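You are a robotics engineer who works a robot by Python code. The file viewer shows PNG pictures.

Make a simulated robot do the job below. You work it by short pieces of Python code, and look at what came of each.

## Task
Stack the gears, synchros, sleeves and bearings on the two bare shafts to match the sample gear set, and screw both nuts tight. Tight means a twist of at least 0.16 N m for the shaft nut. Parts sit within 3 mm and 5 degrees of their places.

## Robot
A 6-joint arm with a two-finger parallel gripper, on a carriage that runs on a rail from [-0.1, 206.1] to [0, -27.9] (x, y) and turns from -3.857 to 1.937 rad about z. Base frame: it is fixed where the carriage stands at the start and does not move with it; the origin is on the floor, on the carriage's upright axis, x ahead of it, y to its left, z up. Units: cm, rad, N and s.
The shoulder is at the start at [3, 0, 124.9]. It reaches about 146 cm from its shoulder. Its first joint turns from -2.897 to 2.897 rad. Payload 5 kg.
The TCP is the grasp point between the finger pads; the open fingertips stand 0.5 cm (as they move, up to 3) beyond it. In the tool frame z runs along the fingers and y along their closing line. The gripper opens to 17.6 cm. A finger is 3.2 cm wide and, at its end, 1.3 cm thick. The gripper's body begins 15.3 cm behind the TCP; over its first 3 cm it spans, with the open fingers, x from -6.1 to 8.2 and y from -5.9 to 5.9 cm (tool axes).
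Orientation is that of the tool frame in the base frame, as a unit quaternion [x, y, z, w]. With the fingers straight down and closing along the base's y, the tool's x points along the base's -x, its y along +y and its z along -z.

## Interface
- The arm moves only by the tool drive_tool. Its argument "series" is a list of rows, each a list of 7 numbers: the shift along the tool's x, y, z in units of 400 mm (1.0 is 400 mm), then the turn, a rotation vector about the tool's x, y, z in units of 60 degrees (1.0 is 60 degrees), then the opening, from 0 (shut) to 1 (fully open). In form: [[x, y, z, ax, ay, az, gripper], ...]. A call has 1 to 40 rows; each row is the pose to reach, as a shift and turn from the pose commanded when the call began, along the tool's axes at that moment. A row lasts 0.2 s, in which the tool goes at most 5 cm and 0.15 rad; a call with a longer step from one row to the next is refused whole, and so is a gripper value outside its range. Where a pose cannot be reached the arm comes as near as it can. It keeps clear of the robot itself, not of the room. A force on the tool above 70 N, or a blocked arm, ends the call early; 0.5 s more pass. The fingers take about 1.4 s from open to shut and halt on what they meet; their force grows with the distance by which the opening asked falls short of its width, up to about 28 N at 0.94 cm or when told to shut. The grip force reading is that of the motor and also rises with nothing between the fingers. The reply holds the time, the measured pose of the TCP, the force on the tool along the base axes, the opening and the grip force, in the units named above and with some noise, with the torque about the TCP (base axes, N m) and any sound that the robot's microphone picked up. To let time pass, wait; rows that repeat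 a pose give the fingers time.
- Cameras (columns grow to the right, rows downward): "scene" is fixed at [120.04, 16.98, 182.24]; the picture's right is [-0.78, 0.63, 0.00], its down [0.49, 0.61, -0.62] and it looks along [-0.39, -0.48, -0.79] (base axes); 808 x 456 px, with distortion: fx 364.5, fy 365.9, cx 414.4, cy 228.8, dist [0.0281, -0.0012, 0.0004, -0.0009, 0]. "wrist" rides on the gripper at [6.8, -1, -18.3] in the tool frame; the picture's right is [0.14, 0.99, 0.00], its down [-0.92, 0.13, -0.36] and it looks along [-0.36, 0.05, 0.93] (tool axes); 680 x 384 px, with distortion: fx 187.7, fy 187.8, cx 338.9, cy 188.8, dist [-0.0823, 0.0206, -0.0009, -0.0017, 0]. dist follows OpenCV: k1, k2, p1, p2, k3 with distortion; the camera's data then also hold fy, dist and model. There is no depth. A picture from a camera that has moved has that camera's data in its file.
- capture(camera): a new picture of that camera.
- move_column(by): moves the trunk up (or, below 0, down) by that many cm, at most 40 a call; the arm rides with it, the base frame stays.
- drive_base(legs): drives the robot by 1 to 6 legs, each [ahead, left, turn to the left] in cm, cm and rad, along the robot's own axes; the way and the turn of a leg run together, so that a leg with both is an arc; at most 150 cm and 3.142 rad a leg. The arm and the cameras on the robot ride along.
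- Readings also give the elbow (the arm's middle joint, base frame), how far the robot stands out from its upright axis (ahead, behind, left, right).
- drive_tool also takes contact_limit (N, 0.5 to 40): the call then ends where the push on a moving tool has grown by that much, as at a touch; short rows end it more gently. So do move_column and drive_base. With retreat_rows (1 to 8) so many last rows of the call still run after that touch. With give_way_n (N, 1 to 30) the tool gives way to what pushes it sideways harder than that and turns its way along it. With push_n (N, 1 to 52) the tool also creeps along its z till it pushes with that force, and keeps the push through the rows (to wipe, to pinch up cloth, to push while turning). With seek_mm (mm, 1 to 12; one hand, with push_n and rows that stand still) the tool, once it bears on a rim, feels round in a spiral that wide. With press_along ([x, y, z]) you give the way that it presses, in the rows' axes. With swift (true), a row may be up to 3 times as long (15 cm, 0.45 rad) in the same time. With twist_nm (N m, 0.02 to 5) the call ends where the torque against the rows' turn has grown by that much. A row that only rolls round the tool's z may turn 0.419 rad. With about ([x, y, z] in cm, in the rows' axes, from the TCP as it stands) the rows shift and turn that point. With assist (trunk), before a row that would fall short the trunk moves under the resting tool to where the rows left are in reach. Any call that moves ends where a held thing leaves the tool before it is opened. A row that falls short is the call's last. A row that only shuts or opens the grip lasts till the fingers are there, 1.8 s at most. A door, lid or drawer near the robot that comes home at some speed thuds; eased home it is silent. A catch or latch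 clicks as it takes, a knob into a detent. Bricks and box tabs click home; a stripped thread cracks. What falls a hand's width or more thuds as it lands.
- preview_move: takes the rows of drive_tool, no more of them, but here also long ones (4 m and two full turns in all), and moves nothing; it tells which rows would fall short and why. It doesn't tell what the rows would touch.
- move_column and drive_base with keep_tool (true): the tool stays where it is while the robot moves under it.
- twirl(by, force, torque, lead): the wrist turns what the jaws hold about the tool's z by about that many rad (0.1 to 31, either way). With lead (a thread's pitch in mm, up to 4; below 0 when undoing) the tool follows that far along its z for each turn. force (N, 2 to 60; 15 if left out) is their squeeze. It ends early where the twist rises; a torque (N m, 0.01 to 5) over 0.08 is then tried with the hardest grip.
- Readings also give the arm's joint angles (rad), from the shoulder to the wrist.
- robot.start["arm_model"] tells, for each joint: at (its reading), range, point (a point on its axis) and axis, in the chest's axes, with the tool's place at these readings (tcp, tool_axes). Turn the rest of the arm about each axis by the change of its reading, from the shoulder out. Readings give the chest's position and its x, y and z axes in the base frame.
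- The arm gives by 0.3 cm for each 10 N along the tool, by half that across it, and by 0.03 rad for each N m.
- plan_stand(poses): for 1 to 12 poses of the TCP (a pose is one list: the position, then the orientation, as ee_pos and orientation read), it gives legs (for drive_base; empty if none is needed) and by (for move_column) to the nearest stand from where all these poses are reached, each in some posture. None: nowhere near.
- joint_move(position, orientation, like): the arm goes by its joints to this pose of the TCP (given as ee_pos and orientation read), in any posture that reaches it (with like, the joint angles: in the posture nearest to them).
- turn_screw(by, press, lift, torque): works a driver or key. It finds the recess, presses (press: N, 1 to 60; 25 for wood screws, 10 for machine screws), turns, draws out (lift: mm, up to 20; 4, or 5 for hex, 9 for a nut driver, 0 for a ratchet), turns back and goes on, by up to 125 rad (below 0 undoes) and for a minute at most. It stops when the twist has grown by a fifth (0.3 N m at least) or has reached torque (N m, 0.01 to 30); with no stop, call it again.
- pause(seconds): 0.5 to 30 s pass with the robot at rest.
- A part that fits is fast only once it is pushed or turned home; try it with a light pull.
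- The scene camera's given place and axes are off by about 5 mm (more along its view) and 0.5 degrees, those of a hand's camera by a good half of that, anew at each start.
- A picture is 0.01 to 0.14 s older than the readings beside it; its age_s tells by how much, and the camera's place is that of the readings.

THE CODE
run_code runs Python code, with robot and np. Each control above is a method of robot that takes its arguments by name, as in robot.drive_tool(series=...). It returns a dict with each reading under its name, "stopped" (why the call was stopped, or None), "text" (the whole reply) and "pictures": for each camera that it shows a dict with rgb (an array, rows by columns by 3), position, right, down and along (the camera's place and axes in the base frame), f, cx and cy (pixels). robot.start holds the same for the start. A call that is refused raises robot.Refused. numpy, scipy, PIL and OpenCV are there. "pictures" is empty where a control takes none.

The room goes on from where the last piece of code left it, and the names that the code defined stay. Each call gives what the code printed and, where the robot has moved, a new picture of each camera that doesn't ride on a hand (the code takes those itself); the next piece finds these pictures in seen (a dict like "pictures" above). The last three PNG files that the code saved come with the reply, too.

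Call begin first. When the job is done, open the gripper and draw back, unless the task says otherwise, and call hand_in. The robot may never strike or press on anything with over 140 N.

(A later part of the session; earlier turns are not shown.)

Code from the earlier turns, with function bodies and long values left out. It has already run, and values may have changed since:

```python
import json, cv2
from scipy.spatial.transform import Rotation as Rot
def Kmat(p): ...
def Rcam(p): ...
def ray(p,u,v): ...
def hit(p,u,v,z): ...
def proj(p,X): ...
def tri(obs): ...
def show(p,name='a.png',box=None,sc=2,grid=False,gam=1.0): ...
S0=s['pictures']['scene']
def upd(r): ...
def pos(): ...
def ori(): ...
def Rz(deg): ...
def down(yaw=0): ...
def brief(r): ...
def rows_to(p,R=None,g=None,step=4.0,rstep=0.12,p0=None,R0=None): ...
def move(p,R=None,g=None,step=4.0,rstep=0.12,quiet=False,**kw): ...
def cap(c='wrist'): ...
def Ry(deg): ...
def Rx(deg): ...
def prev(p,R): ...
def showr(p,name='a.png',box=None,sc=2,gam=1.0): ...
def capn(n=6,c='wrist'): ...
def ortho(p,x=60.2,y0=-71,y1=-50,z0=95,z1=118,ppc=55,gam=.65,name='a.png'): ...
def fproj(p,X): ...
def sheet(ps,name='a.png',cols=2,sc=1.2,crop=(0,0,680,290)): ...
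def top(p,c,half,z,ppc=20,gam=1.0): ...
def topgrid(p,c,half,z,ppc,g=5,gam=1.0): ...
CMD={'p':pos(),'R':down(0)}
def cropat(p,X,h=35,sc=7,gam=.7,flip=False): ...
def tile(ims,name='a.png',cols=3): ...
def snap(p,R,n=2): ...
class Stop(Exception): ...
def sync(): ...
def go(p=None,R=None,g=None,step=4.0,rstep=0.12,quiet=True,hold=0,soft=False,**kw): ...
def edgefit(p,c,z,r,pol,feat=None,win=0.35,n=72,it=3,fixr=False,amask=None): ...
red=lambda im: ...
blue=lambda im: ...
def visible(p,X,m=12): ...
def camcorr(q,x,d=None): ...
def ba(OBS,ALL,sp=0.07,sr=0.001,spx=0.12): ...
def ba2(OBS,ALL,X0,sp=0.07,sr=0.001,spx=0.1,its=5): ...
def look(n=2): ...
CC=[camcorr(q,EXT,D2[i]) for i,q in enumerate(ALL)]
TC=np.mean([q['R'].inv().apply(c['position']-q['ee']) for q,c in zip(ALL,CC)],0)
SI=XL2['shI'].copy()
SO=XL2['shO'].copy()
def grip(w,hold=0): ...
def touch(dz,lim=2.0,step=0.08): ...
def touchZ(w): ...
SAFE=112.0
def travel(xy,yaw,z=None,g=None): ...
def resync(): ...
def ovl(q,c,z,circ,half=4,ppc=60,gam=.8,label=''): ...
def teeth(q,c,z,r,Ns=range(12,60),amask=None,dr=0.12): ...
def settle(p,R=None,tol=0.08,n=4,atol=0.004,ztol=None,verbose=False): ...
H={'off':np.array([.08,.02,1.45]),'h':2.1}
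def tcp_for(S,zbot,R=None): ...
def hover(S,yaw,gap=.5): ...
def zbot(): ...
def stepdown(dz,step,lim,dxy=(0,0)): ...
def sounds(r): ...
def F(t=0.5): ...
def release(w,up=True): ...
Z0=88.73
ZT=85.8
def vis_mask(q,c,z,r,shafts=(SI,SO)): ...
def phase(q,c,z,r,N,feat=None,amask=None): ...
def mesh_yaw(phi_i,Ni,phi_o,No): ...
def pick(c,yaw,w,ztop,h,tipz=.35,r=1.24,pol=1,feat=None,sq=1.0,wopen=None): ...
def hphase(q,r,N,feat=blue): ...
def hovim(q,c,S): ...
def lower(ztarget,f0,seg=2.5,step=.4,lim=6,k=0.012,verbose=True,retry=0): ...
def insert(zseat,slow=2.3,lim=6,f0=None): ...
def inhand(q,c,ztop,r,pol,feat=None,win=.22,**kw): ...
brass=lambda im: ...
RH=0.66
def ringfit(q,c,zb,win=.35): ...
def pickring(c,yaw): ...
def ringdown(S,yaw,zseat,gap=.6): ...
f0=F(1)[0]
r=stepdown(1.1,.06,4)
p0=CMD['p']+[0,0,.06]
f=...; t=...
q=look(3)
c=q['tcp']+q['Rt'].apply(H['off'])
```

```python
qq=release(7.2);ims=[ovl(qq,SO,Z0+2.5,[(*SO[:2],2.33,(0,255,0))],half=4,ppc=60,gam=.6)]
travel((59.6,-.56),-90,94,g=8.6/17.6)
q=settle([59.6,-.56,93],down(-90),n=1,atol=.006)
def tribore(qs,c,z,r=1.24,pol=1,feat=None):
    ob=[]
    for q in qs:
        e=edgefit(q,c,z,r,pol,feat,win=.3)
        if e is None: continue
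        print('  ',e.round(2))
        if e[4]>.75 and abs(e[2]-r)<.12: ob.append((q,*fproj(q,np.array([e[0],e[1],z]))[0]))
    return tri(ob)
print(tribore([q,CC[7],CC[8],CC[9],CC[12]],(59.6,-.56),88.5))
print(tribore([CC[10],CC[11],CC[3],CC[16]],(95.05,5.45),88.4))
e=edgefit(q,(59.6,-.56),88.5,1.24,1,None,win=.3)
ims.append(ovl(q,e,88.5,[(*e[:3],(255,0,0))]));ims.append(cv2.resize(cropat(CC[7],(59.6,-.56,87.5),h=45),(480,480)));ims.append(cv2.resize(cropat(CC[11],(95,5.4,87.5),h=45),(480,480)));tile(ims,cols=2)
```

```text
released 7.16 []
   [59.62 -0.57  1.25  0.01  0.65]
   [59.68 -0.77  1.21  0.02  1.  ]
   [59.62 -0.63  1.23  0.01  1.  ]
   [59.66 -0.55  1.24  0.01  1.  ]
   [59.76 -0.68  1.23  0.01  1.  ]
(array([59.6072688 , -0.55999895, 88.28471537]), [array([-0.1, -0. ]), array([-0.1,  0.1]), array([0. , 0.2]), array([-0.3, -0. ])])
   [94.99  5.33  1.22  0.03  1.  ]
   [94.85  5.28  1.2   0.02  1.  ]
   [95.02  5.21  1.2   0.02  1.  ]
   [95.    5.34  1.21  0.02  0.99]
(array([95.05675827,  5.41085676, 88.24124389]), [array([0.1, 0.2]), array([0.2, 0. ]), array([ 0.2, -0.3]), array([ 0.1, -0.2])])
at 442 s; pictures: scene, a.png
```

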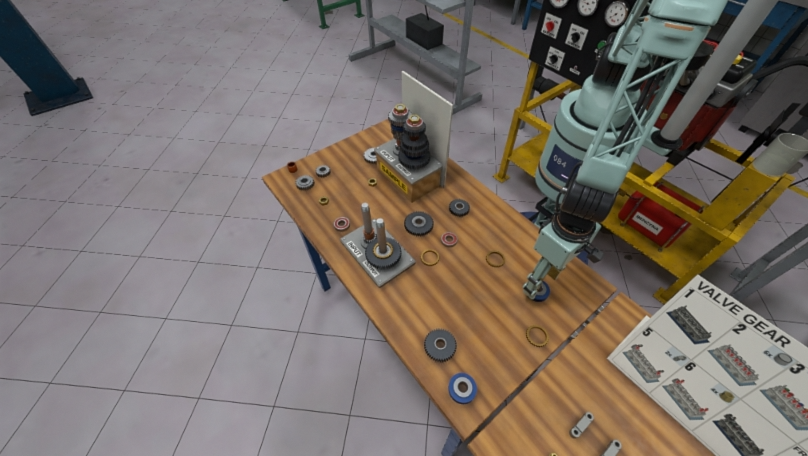

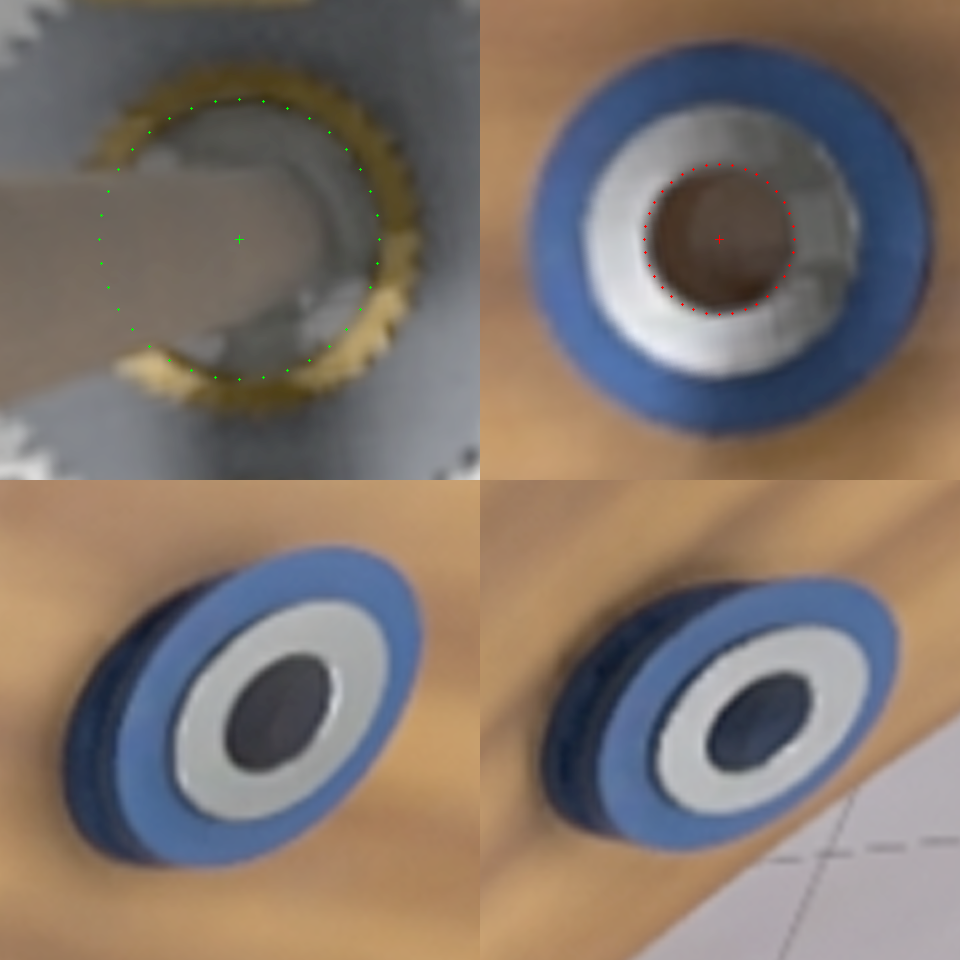

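```python
ims,qa,qb=pick((59.61,-.56),-90,6.5,88.25,2.45,tipz=.25,r=1.24)
q,c=hover(SO,-90)
tile(ims+hovim(q,c,SO),cols=2)
```

```text
t 449.8 p [59.76, -0.59, 89.21] F [-0.2, 0.0, -0.3] T [0.02, -0.05, 0.06] w 6.68 gf 27.6 stop None 
dF [-0.1  0.1 -0.1] [-0.03  0.03 -0.01]
prior [0.03 0.03 0.95]
off [0.06 0.04 0.95] fit [59.68 -0.53  1.24  0.02  0.93] tcp [59.64 -0.6  89.2 ]
lifted dF [-0.3  0.4 -4.7] [ 0.02 -0.01 -0.01] w 6.68
hover: part at [ 88.05 -37.32 107.92] err [ 0.06 -0.04]
at 461 s; pictures: scene, a.png
```

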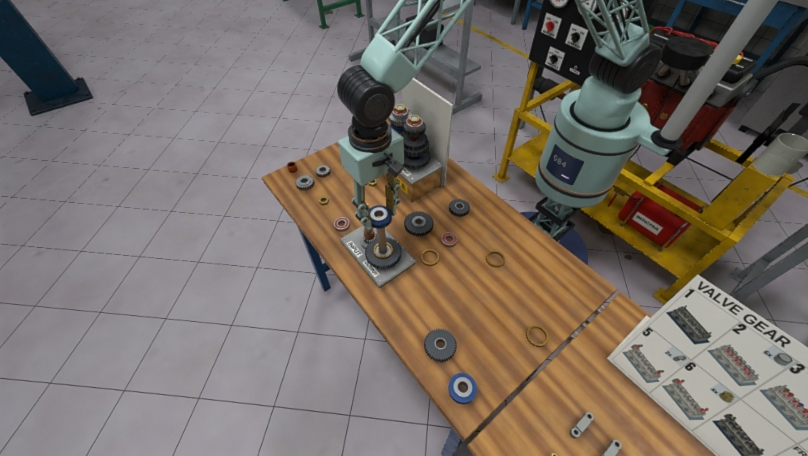

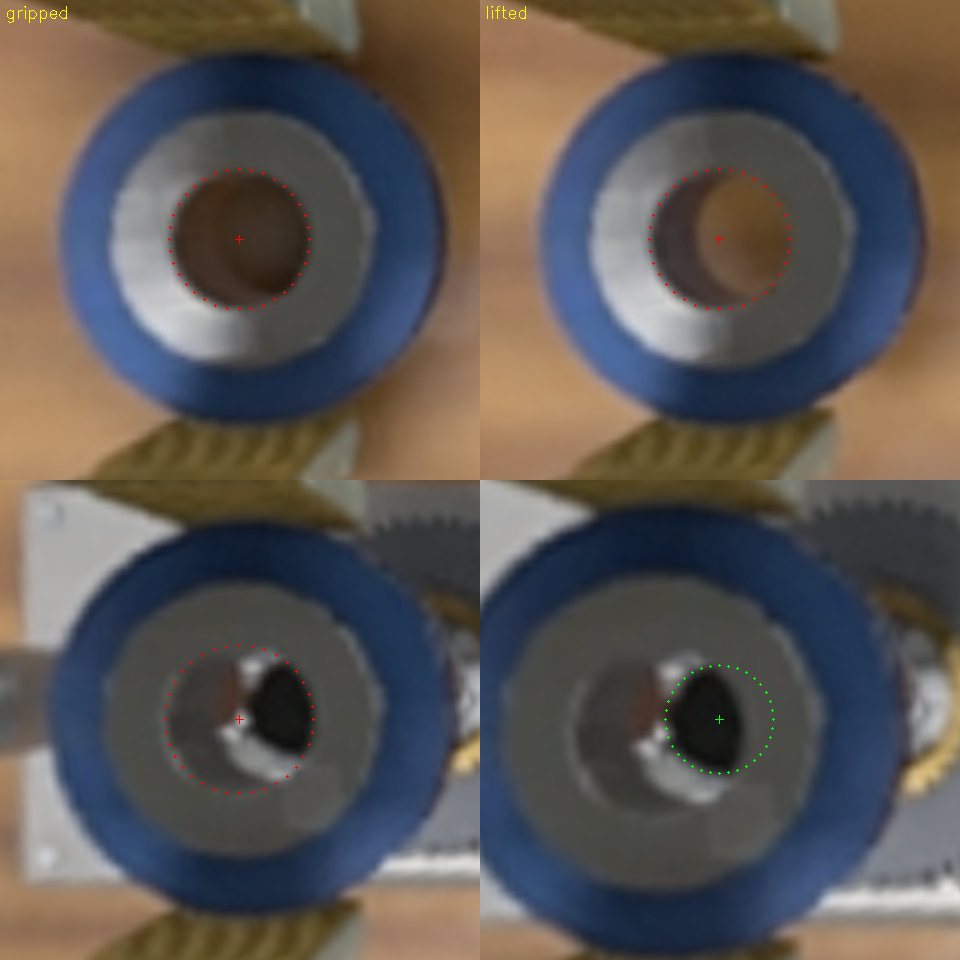

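```python
q,st,zb=insert(90.9,slow=1.2)
def press(dz=.15):
    go(CMD['p']-[0,0,dz]);f,t=F();q=look(2);zb=q['tcp'][2]-H['off'][2]-H['h'];c=q['tcp']+q['Rt'].apply(H['off']);print('press: zbot %.2f'%zb,c[:2].round(2),(f-H['f0']).round(1),t);return q,zb,f-H['f0']
q,zb,f=press(.2);q,zb,f=press(.15)
show(q,'b.png',box=(220,90,460,280),sc=4,gam=.7)
```

```text
f0 [ 0.17  0.11 -4.48]
  zbot 103.97 [ 88.06 -37.3 ] dF [0.2 0.3 0.2] [0.03 0.   0.02] w 6.68  []
  zbot 102.79 [ 88.15 -37.41] dF [-0.4  0.5  0. ] [-0.02  0.   -0.03] w 6.68  []
  zbot 99.67 [ 88.04 -37.24] dF [-0.6 -0.1  0. ] [-0.02 -0.05 -0.02] w 6.68  []
  zbot 96.62 [ 88.01 -37.3 ] dF [-0.6  0.5  0.3] [ 0.01 -0.03  0.  ] w 6.68  []
  zbot 93.68 [ 87.9 -37.3] dF [ 1.  -0.3  0.2] [ 0.01 -0.02  0.03] w 6.68  []
  zbot 92.13 [ 87.94 -37.42] dF [0.2 0.2 0.4] [ 0.01 -0.01  0.02] w 6.68  []
  zbot 90.98 [ 88.05 -37.5 ] dF [-0.4 -0.2  1.9] [-0.02 -0.02  0.01] w 6.68 STOP []
stopped True zbot 90.98 expected 90.90
press: zbot 90.98 [ 87.97 -37.35] [-0.6 -0.6  4.4] [ 0.04  0.07 -0.03]
press: zbot 90.97 [ 87.97 -37.35] [-0.1  0.2  9.4] [0.03 0.14 0.01]
at 486 s; pictures: scene, b.png
```

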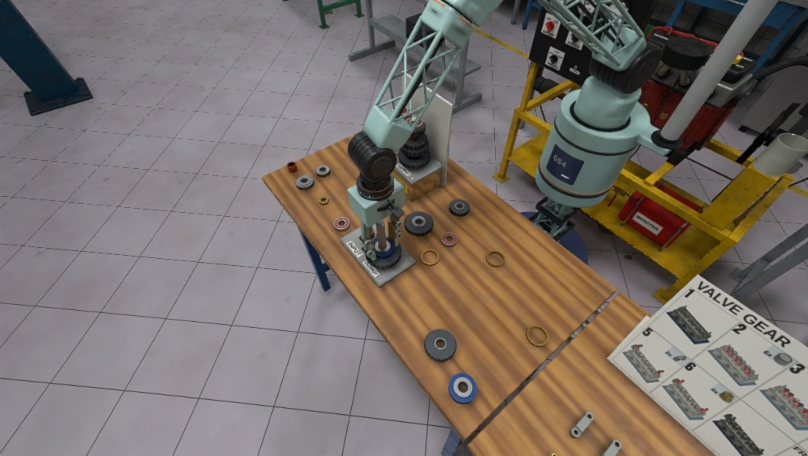

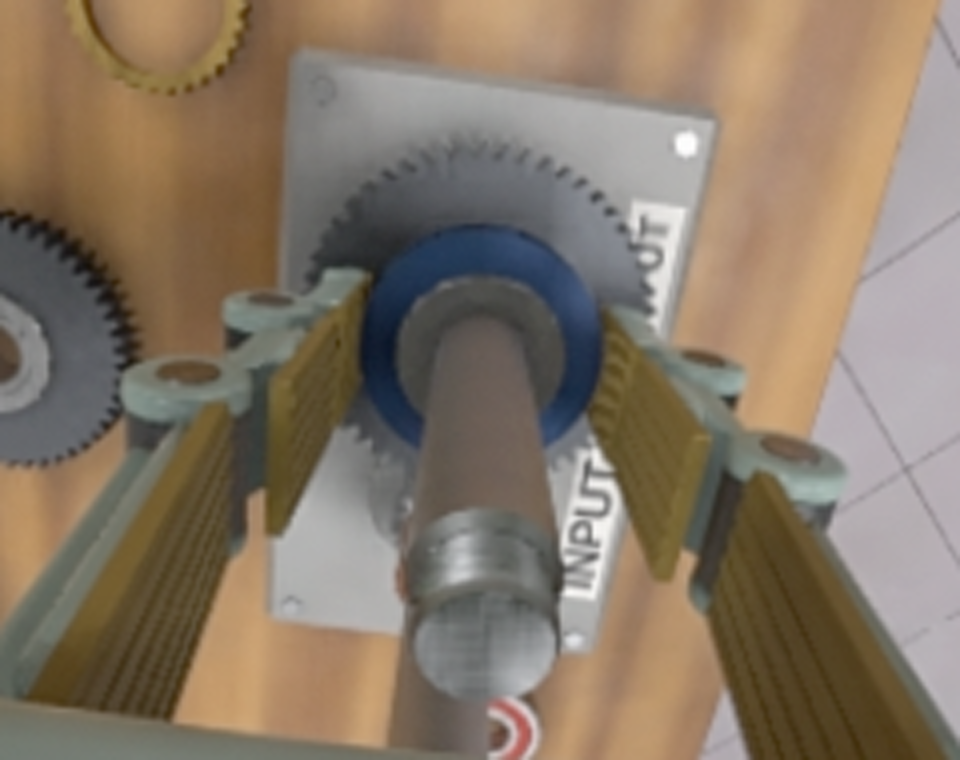

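```python
go(CMD['p']+[0,0,.15]);release(8.2)
def fetchring(c,yaw):
    travel(c,yaw,93,g=8/17.6)
    q=settle([*c,91.5],down(yaw),n=1,atol=.006)
    e=ringfit(q,c,ZT,win=.5);e=ringfit(q,e,ZT);print('ring',e.round(2))
    assert e[4]>.7 and abs(e[2]-2.32)<.08
    return pickring(e[:2],yaw)
ims,qa,qb=fetchring((76.4,-29.1),-90)
q,c=ringdown(SO,-90,93.07,gap=.7)
tile(ims+[ovl(q,c,c[2],[(*c[:2],2.33,(255,0,0))],gam=.6),ovl(q,SO,93.37,[(*SO[:2],2.29,(0,255,0))],gam=.6)],cols=2)
```

```text
released 8.26 []
ring [ 76.33 -28.83   2.27   0.05   0.81]
touch True [ 76.32 -28.86  88.91] exp 88.89468595180328
t 508.6 p [76.5, -28.79, 89.18] F [-0.6, -0.4, 0.7] T [0.0, 0.0, 0.0] w 5.75 gf 26.3 stop None 
dF [ 1.9 -0.6 -0.8] [-0.02 -0.01  0.03]
off [0.09 0.04 2.69] fit [ 76.55 -28.79   2.29   0.04   0.88] tcp [ 76.52 -28.86  89.15]
lifted dF [ 1.8 -0.4 -1.8] [ 0.04  0.01 -0.02] w 5.75
off lifted [0.08 0.02 3.02] [ 76.37 -28.81   2.32   0.05   0.78]
hover: part at [ 88.03 -37.27 106.63] err [0.04 0.01]
ring at [ 87.99 -37.22  94.31] err [0.   0.06]
at 528 s; pictures: scene, a.png
```

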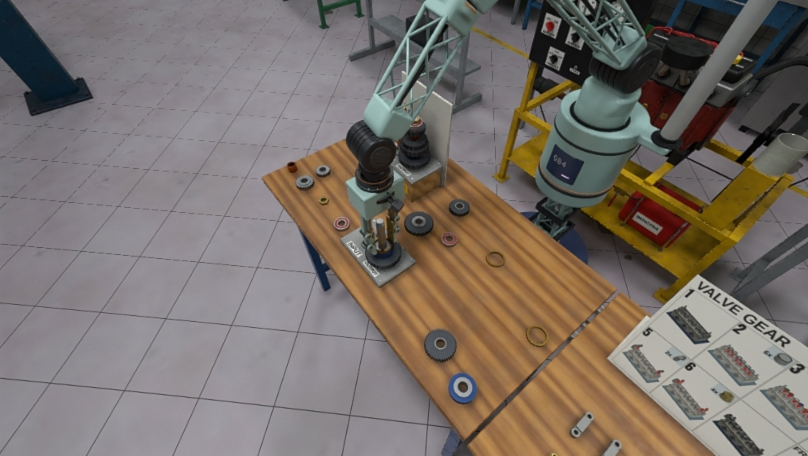

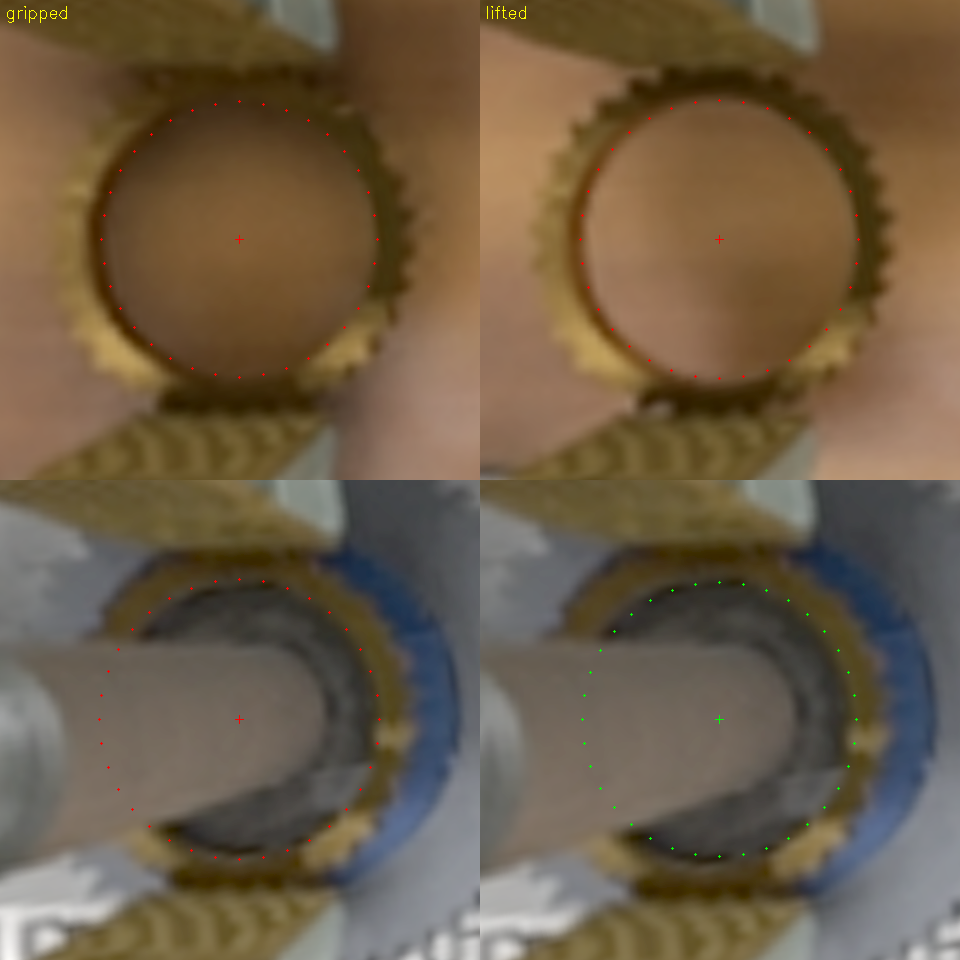

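```python
def seatring(S,zseat):
    f0=F(1)[0];H['f0']=f0
    def rep(tag):
        f,t=F();q=look(1);c=q['tcp']+q['Rt'].apply(H['off']);print(tag,'zbot %.2f'%(c[2]-RH),'err',(c[:2]-S[:2]).round(2),(f-f0).round(1),t);return c,f-f0
    r=stepdown(CMD['p'][2]-H['off'][2]-RH-zseat+.5,.06,4);c,f=rep('touch' if r['stopped'] else 'NO TOUCH')
    go(CMD['p']-[0,0,.08]);c,f=rep('press')
    p0=CMD['p']-np.r_[np.clip(c[:2]-S[:2],-.1,.1)*.7,0];zs=[]
    for d in [(0,0),(-.22,0),(.22,0),(0,0),(0,.22),(0,-.22),(0,0)]:
        go(p0+[*d,0]);c,f=rep(str(d));zs.append(c[2]-RH)
        if f[2]<.8: p0[2]-=.05
    print('mean z',np.mean(zs[2:]),'expected',zseat)
    return look(3)
q=seatring(SO,93.07);c=q['tcp']+q['Rt'].apply(H['off'])
tile([ovl(q,c,c[2],[(*c[:2],2.33,(255,0,0))],gam=.6,ppc=80),ovl(q,SO,93.37,[(*SO[:2],2.29,(0,255,0))],gam=.6,ppc=80)],cols=2)
```

```text
touch zbot 93.01 err [0.06 0.05] [0.2 0.2 0.5] [ 0.    0.01 -0.04]
press zbot 93.00 err [0.06 0.07] [-1.6 -1.3  3.8] [-0.05  0.06  0.03]
(0, 0) zbot 92.97 err [0.04 0.01] [0.4 1.1 3.1] [-0.07  0.04  0.04]
(-0.22, 0) zbot 92.97 err [-0.09 -0.01] [3.3 1.9 2.4] [ 0.   -0.01 -0.01]
(0.22, 0) zbot 93.03 err [0.16 0.  ] [-2.9 -0.1  3.5] [0.02 0.06 0.  ]
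(0, 0) zbot 93.06 err [-0.07  0.  ] [1.  0.2 0.7] [-0.01 -0.03  0.  ]
(0, 0.22) zbot 92.94 err [-0.06  0.16] [-0.1 -1.8  3.3] [-0.09  0.05  0.02]
(0, -0.22) zbot 93.00 err [ 0.06 -0.05] [-0.6  4.5  3.5] [ 0.1   0.07 -0.01]
(0, 0) zbot 93.02 err [ 0.04 -0.01] [ 1.6 -0.2  3.2] [0.03 0.03 0.01]
mean z 93.00872849078584 expected 93.07
at 546 s; pictures: scene, a.png
```

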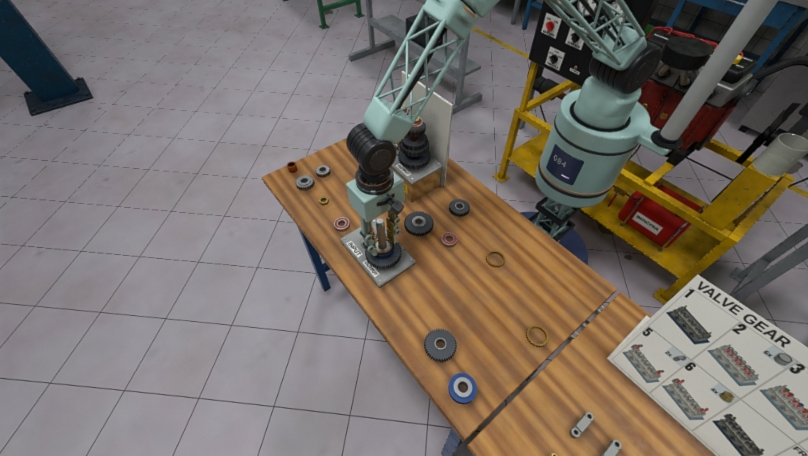

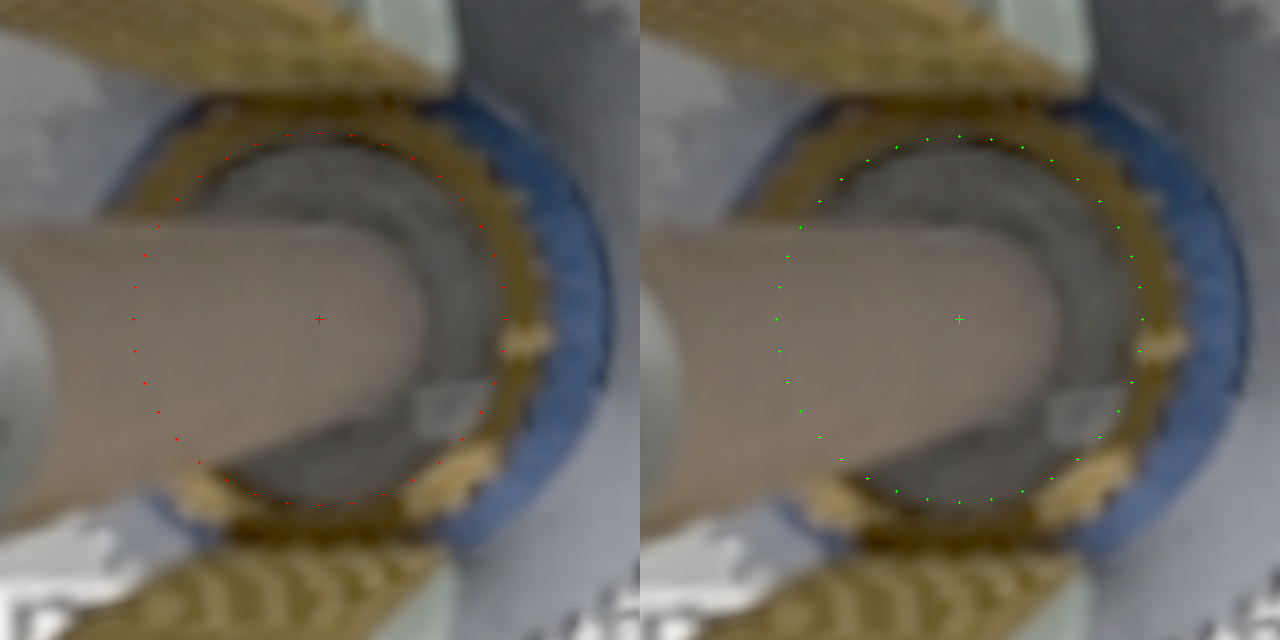

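```python
release(7.2)
def fetch(c,yaw,w,ztop=87.85,h=2.05,tipz=.3,feat=None,pol=1,r=1.24,extra=2.0,zh=92):
    travel(c,yaw,zh+1,g=(w+extra)/17.6)
    q=settle([*c,zh],down(yaw),n=1,atol=.006)
    e=edgefit(q,c,ztop,r,pol,feat,win=.25);print('located',e.round(2))
    if not(e[4]>.7 and abs(e[2]-r)<.08 and np.linalg.norm(e[:2]-c)<.25): print('using map');e=np.array(c)
    c=(np.array(c)+e[:2])/2
    return pick(c,yaw,w,ztop,h,tipz=tipz,r=r,pol=pol,feat=feat)
ims,qa,qb=fetch((83.05,-82.66),0,4.7)
print(hphase(qb,2.4,24),hphase(qb,2.4,24,None))
ph_i2=[a for a in hphase(qb,2.4,24) if a[0]==24][0][2]+90
q,c=hover(SI,90)
tile(ims+hovim(q,c,SI),cols=2)
```

```text
released 7.16 []
located [ 82.97 -82.73   1.25   0.01   0.68]
using map
t 565.9 p [83.05, -82.67, 89.37] F [0.8, -0.5, -0.1] T [0.04, -0.03, 0.03] w 4.76 gf 27.3 stop None 
dF [ 0.  -0.4 -0.5] [-0.02 -0.03  0.01]
fit poor [ 83.00449751 -82.65102327   1.2534195    0.01059622   0.56944444] -> prior
off [-0.08  0.03  1.51] fit [ 83.05 -82.66   1.24   0.     0.  ] tcp [ 82.97 -82.69  89.36]
lifted dF [-0.3  0.4 -1.5] [ 0.01 -0.01 -0.01] w 4.76
[(25, np.float64(1.56), np.float64(-0.79)), (24, np.float64(0.95), np.float64(-0.3)), (23, np.float64(0.69), np.float64(-0.37))] [(25, np.float64(9.75), np.float64(-0.29)), (24, np.float64(7.47), np.float64(-1.03)), (26, np.float64(5.38), np.float64(0.62))]
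hover: part at [ 88.02 -44.43 107.65] err [0.03 0.02]
at 577 s; pictures: scene, a.png
```

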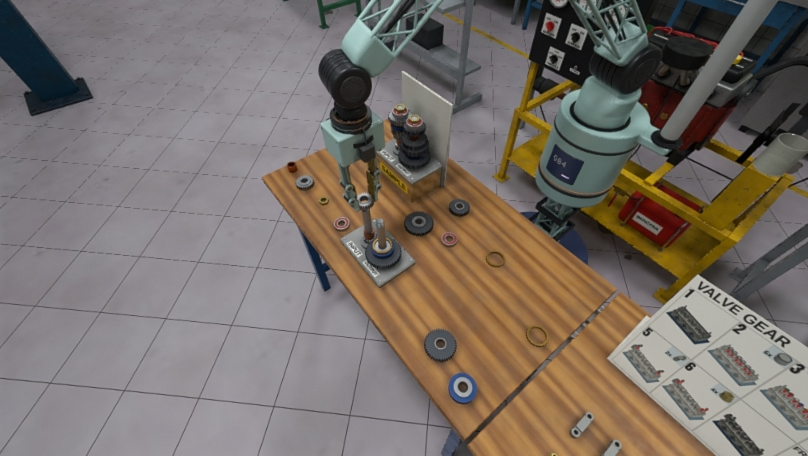

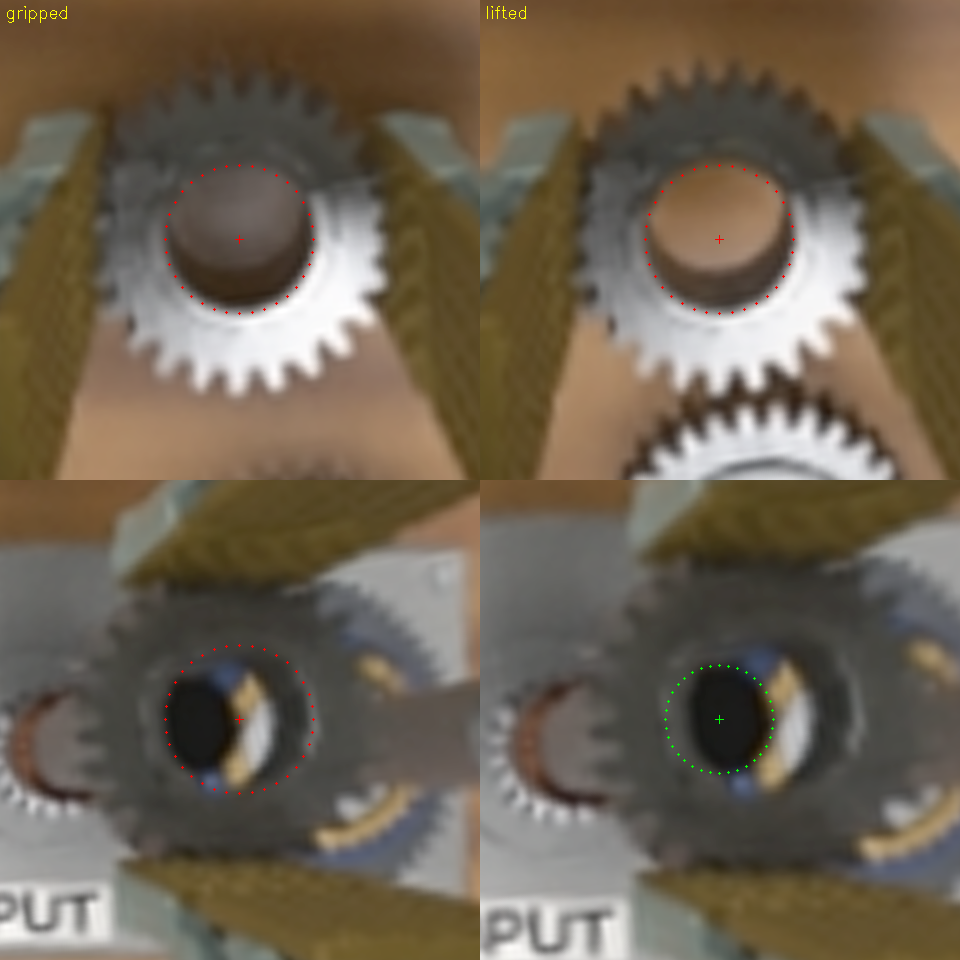

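```python
ph_i2=89.5
def place(zseat,wopen,slow=1.0,tol=.22):
    q,st,zb=insert(zseat,slow=slow)
    q,zb,f=press(.18)
    if f[2]<1.5: q,zb,f=press(.15)
    assert st and abs(zb-zseat)<tol and f[2]>1.5,'not seated'
    go(CMD['p']+[0,0,.08])
    qq=release(wopen);show(qq,'b.png',box=(220,90,460,280),sc=4,gam=.7);return qq
qq=place(93.57,6.4)
```

```text
f0 [ 0.04 -0.03 -1.76]
  zbot 104.08 [ 87.81 -44.64] dF [ 0.1 -0.2 -0.5] [ 0.   -0.01  0.01] w 4.76  []
  zbot 102.53 [ 87.83 -44.58] dF [ 4.4  0.7 -0.6] [-0.02 -0.1   0.01] w 4.76  []
  zbot 99.77 [ 87.94 -44.49] dF [0.2 0.2 0.1] [-0.01  0.02  0.  ] w 4.76  []
  zbot 96.65 [ 88.03 -44.62] dF [-0.3  0.  -0. ] [ 0.    0.03 -0.01] w 4.76  []
  zbot 94.59 [ 88.01 -44.56] dF [ 0.1 -0.4 -0.5] [-0.02 -0.02  0.01] w 4.76  []
  zbot 93.57 [ 87.93 -44.57] dF [0.2 0.4 1.8] [-0.01 -0.02  0.04] w 4.76 STOP []
stopped True zbot 93.60 expected 93.57
press: zbot 93.59 [ 87.9  -44.44] [0.4 0.6 4.2] [ 0.02  0.03 -0.02]
released 6.47 []
at 605 s; pictures: scene, b.png
```

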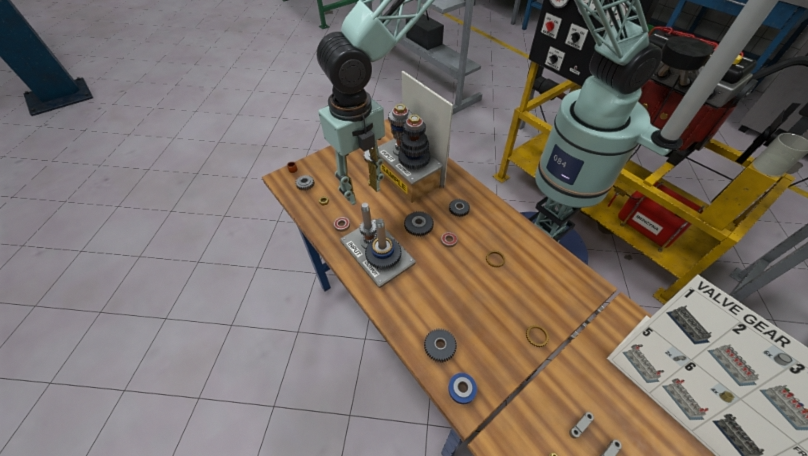

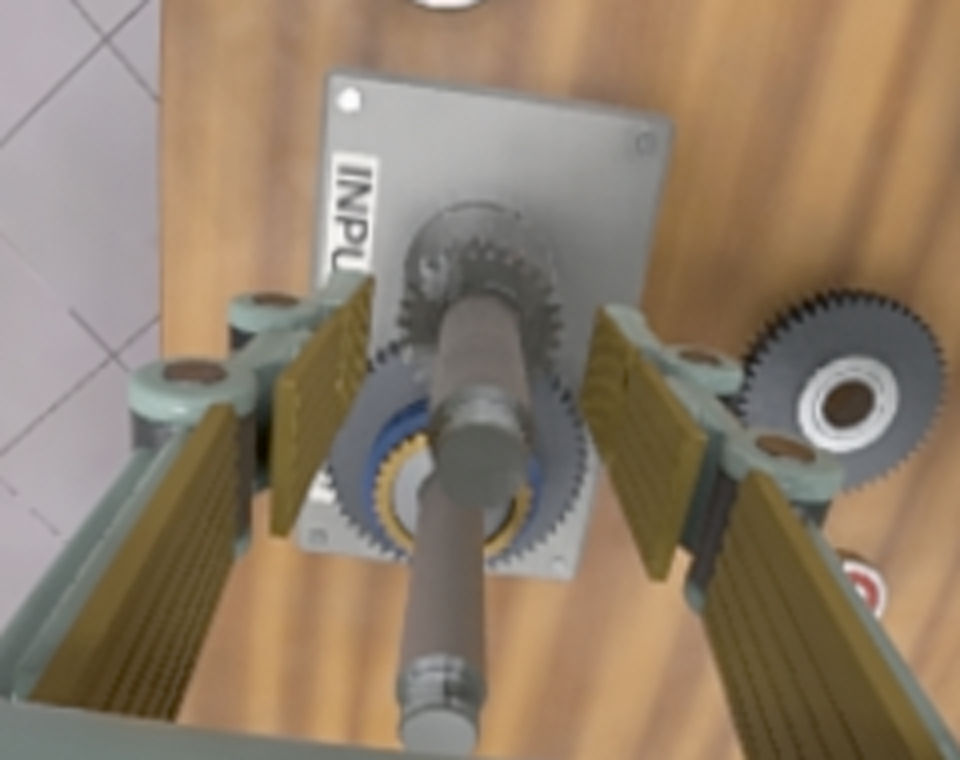

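```python
ims,qa,qb=fetch((70.82,-41.2),-90,9.2,extra=2.2)
print(hphase(qb,4.7,47))
ph_o2=[a for a in hphase(qb,4.7,47) if a[0]==47][0][2]
go([*CMD['p'][:2],SAFE],step=2);go([80,-20,125],step=2.5)
d=np.array([.67,.74,0]);ax=np.cross([0,0,-1],d);ax/=np.linalg.norm(ax)
Rshow=Rot.from_rotvec(ax*np.radians(85))*down(-90);print(Rshow.apply([0,0,1]),Rshow.apply([0,1,0]))
print(robot.preview_move(series=rows_to([99,-6,148],Rshow,None,5,.12,CMD['p'],CMD['R']))['text'])
print(fproj(S0,np.array([99,-6,148])))
tile(ims,cols=2)
```

```text
located [ 70.83 -41.2    1.23   0.01   1.  ]
t 621.1 p [70.93, -41.23, 88.8] F [-0.7, 0.5, 0.3] T [-0.05, 0.09, 0.0] w 9.16 gf 27.5 stop None 
dF [-1.8 -0.   0.4] [-0.03  0.01 -0.02]
prior [0.03 0.03 1.06]
off [-0.07  0.04  1.06] fit [ 70.89 -41.3    1.22   0.02   1.  ] tcp [ 70.85 -41.22  88.91]
lifted dF [-0.6  0.  -8.2] [-0.01  0.03 -0.03] w 9.16
[(47, np.float64(2.92), np.float64(3.33)), (46, np.float64(0.92), np.float64(-2.91)), (45, np.float64(0.91), np.float64(-0.45))]
[ 0.66862156  0.73847755 -0.08715574] [ 0.58878496 -0.45417781  0.66862156]
every row is in reach
[[430.40475831 203.31954808]]
at 630 s; pictures: scene, a.png
```

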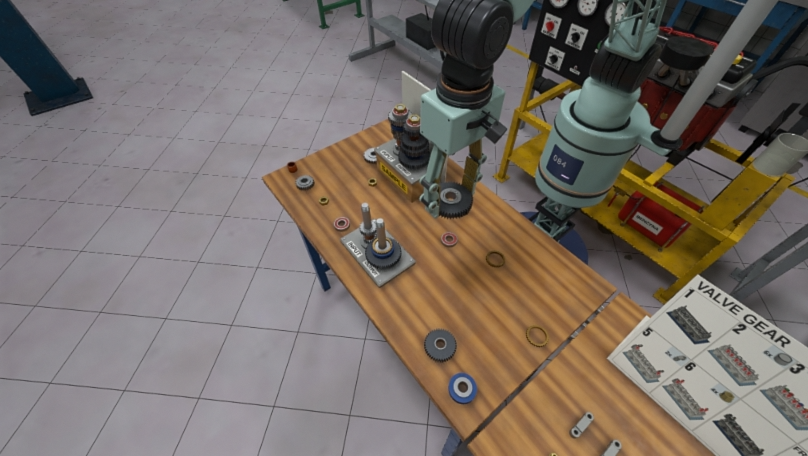

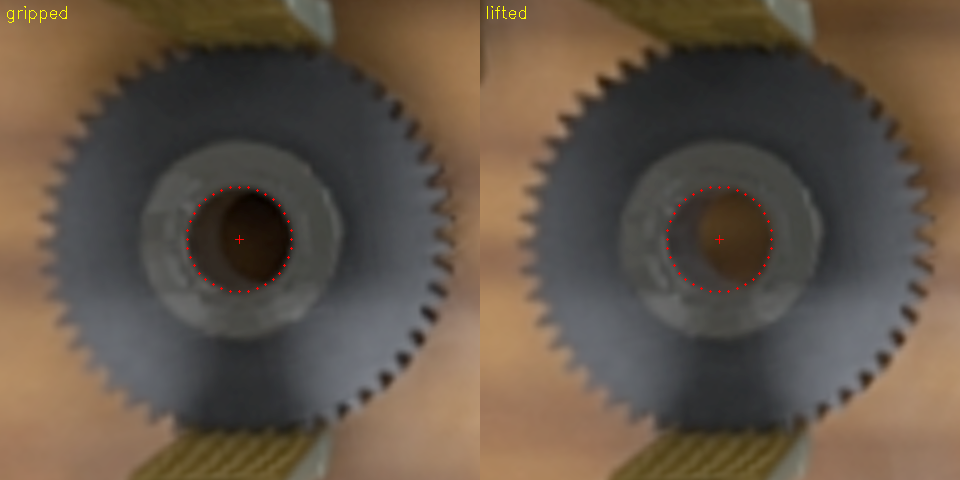

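```python
Rshow=Rot.from_rotvec(ax*np.radians(80))*down(-90)
go([97,-8,142],Rshow,step=1.2,rstep=.05,soft=True,quiet=False)
qs=capn(4,'scene');u,v=fproj(qs,pos())[0]
show(qs,'a.png',box=(u-80,v-70,u+80,v+80),sc=6,gam=.6)
```

```text
t 636.0 p [97.2, -8.02, 142.01] F [-0.2, 0.2, -7.9] T [-0.11, 0.09, -0.04] w 9.16 gf 28.0 stop None
at 636 s; pictures: scene, a.png
```

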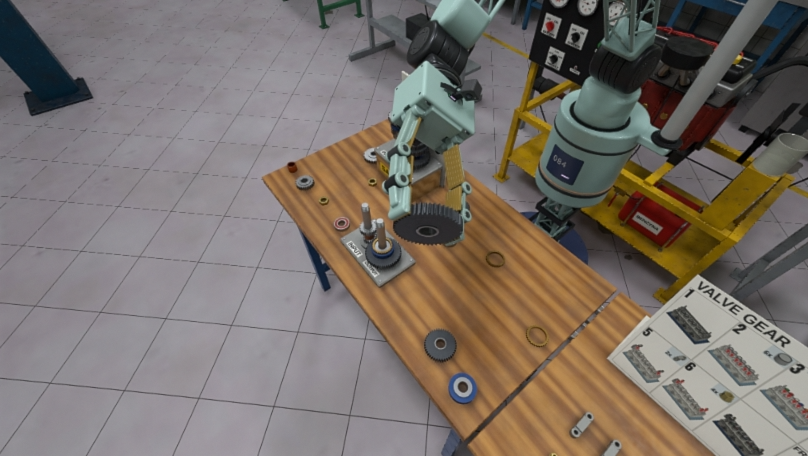

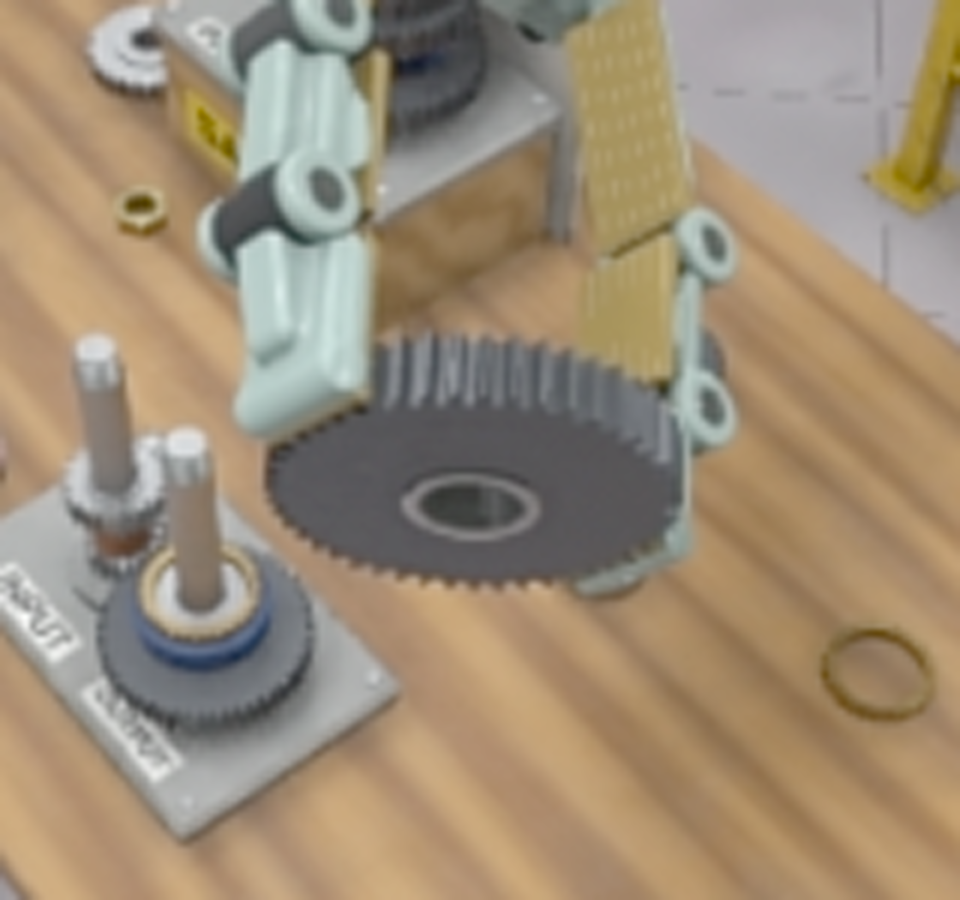

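```python
go([80,-16,122],down(-90),step=1.2,rstep=.05,soft=True,quiet=False)
go([75,-12,100],down(-90),step=2)
q=settle([75,-12,91],down(-90),n=2)
c=q['tcp']+q['Rt'].apply(H['off']);print(inhand(q,c,c[2],1.24,1),H['off'])
im=ovl(q,c,c[2],[(*c[:2],1.24,(255,0,0))],half=6,ppc=50)
def setdown(wopen,extra=.5):
    f0=F(1)[0];H['f0']=f0
    d=zbot()-ZT
    if d>1: go(CMD['p']-[0,0,d-.8],step=.5,contact_limit=5)
    r=stepdown(.8+extra,.08,4);q,zb,f=press(.15)
    assert r['stopped'] and abs(zb-ZT)<.3
    r=grip(wopen,1);go(CMD['p']+[0,0,3],step=1,contact_limit=8);return look(3)
q=setdown(11.2);e=edgefit(q,(75,-12),87.85,1.24,1);print(e)
tile([im,ovl(q,e,87.85,[(*e[:3],(255,0,0))],half=6,ppc=50)],cols=2)
```

```text
t 642.6 p [80.13, -15.93, 121.82] F [-0.3, 0.3, -7.4] T [0.03, -0.02, 0.0] w 9.16 gf 27.2 stop None 
prior [-0.07  0.03  1.06]
(array([-0.08885752,  0.04627342,  1.06138564]), array([ 75.02218426, -12.21574412,   1.23083464,   0.01728765,   1.        ])) [-0.07227624  0.03876612  1.06133984]
press: zbot 85.80 [ 75.01 -12.21] [0.3 1.1 4.1] [-0.04  0.03  0.01]
[ 75.03815715 -12.21237748   1.24655676   0.01931621   0.94444444]
at 659 s; pictures: scene, a.png
```

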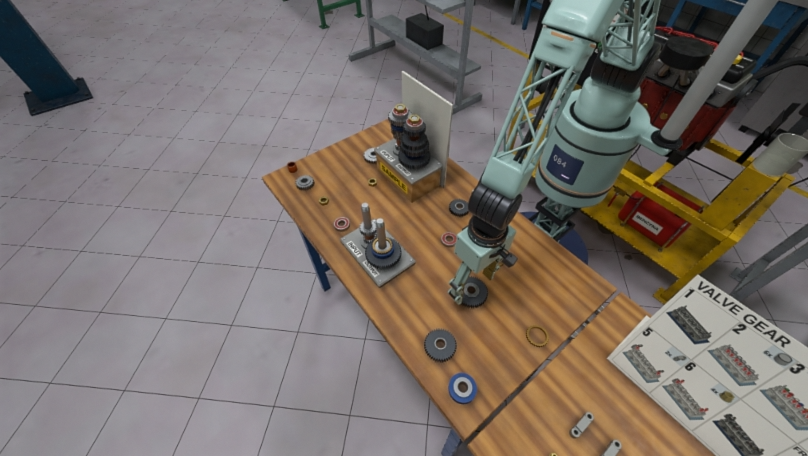

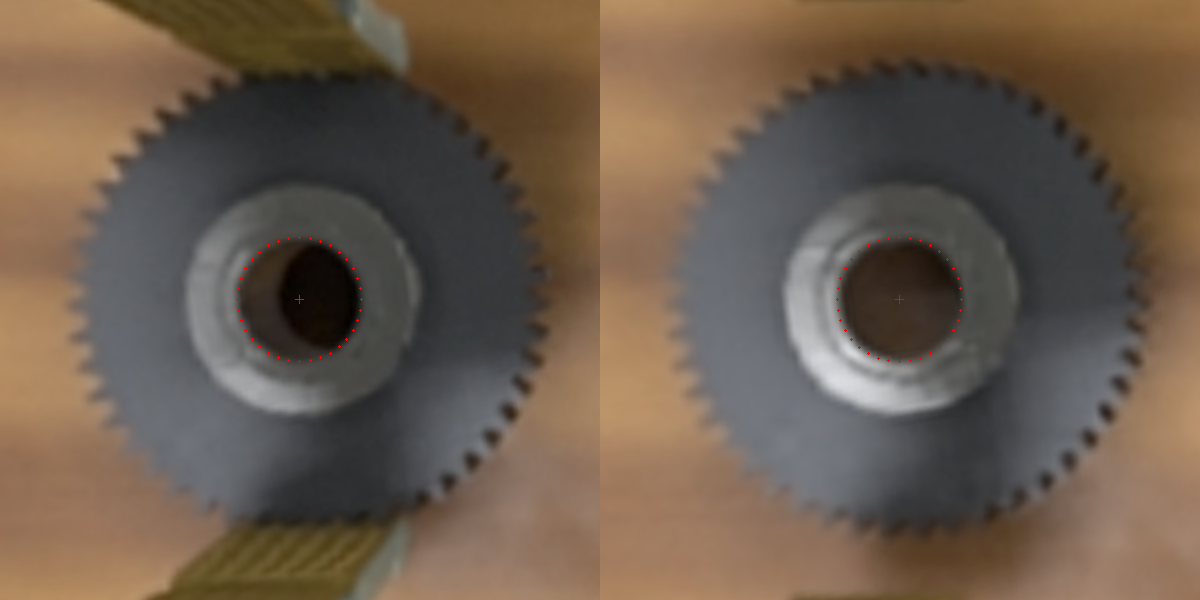

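```python
go([75,-12,115]);go([76,-43,125],down(-120),g=0.02);go([76,-43,125],down(-176))
Rv=Ry(55)*down(-176)
def tcp_for_cam(c,R): return np.array(c,float)-R.apply(TC)
pf=tcp_for_cam([72,-42.0,104.85],Rv);print(pf)
go([68,-43,120],Rv,step=2,rstep=.08)
print(robot.preview_move(series=rows_to(pf,Rv,None,2,.12,CMD['p'],CMD['R']))['text'])
go(pf+[6,0,6],Rv,step=1,contact_limit=6)
q=look(2);showr(q,'a.png',sc=2)
```

```text
[ 53.22549475 -43.42258498  99.6310184 ]
every row is in reach
at 676 s; pictures: scene, a.png
```

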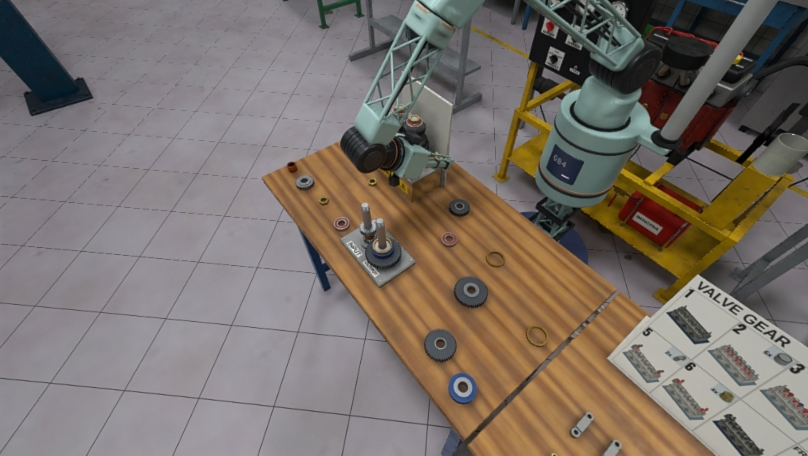

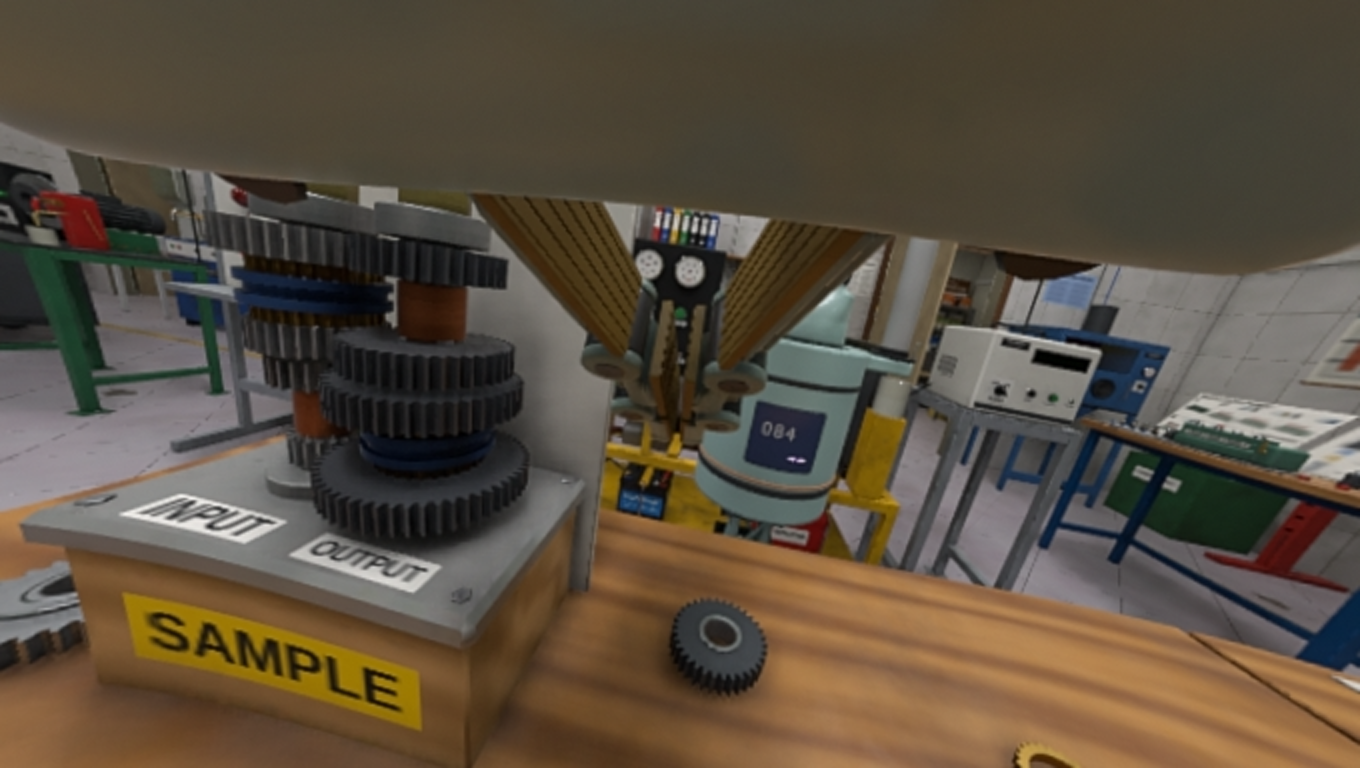

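```python
def side(q,S,zc,hw=7,hh=3,ppc=100,gam=.55):
    d=np.r_[S[:2]-q['position'][:2],0];d/=np.linalg.norm(d);rt=np.cross(d,[0,0,1])
    us=np.arange(-hw,hw,1/ppc);zs=np.arange(hh,-hh,-1/ppc);U,Z=np.meshgrid(us,zs)
    Pp=np.r_[S[:2],zc][None]+U.ravel()[:,None]*rt+Z.ravel()[:,None]*np.array([0,0,1])
    uv=fproj(q,Pp).reshape(U.shape+(2,)).astype(np.float32)
    c=cv2.remap(q['rgb'],uv[...,0],uv[...,1],cv2.INTER_CUBIC);c=(255*(c/255.)**gam).astype(np.uint8)
    for z in np.arange(np.ceil(zc-hh),zc+hh):
        v=int((zc+hh-z)*ppc);cv2.line(c,(0,v),(20,v),(255,0,0),1);cv2.putText(c,'%g'%z,(22,v+4),0,.45,(255,0,0),1)
    for u in range(-int(hw),int(hw)+1):
        x=int((u+hw)*ppc);cv2.line(c,(x,0),(x,12),(255,0,0),1);cv2.putText(c,str(u),(x-6,25),0,.45,(255,0,0),1)
    return c
SSO=np.array([60.5,-57.25]);SSI=np.array([60.5,-64.45])
go(tcp_for_cam([73,-42,111.7],Rv),Rv,step=.5,contact_limit=5);C1=look(8);print(C1['position'])
go(tcp_for_cam([72,-42,105.2],Rv),Rv,step=.5,contact_limit=5);C2=look(8);print(C2['position'])
go(tcp_for_cam([72,-42,104.8],Rv),Rv,step=.5,contact_limit=5);C3=look(8);print(C3['position'])
tile([side(C2,SSO,104.8,hh=2.5),side(C3,SSO,104.8,hh=2.5),side(C1,SSI,111.7,hh=2.5)],cols=1)
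```

```text
[ 72.9107872  -42.05530649 111.6989416 ]
[ 71.90960889 -42.0363285  105.16690725]
[ 71.92458195 -42.08681904 104.81889297]
at 684 s; pictures: scene, a.png
```

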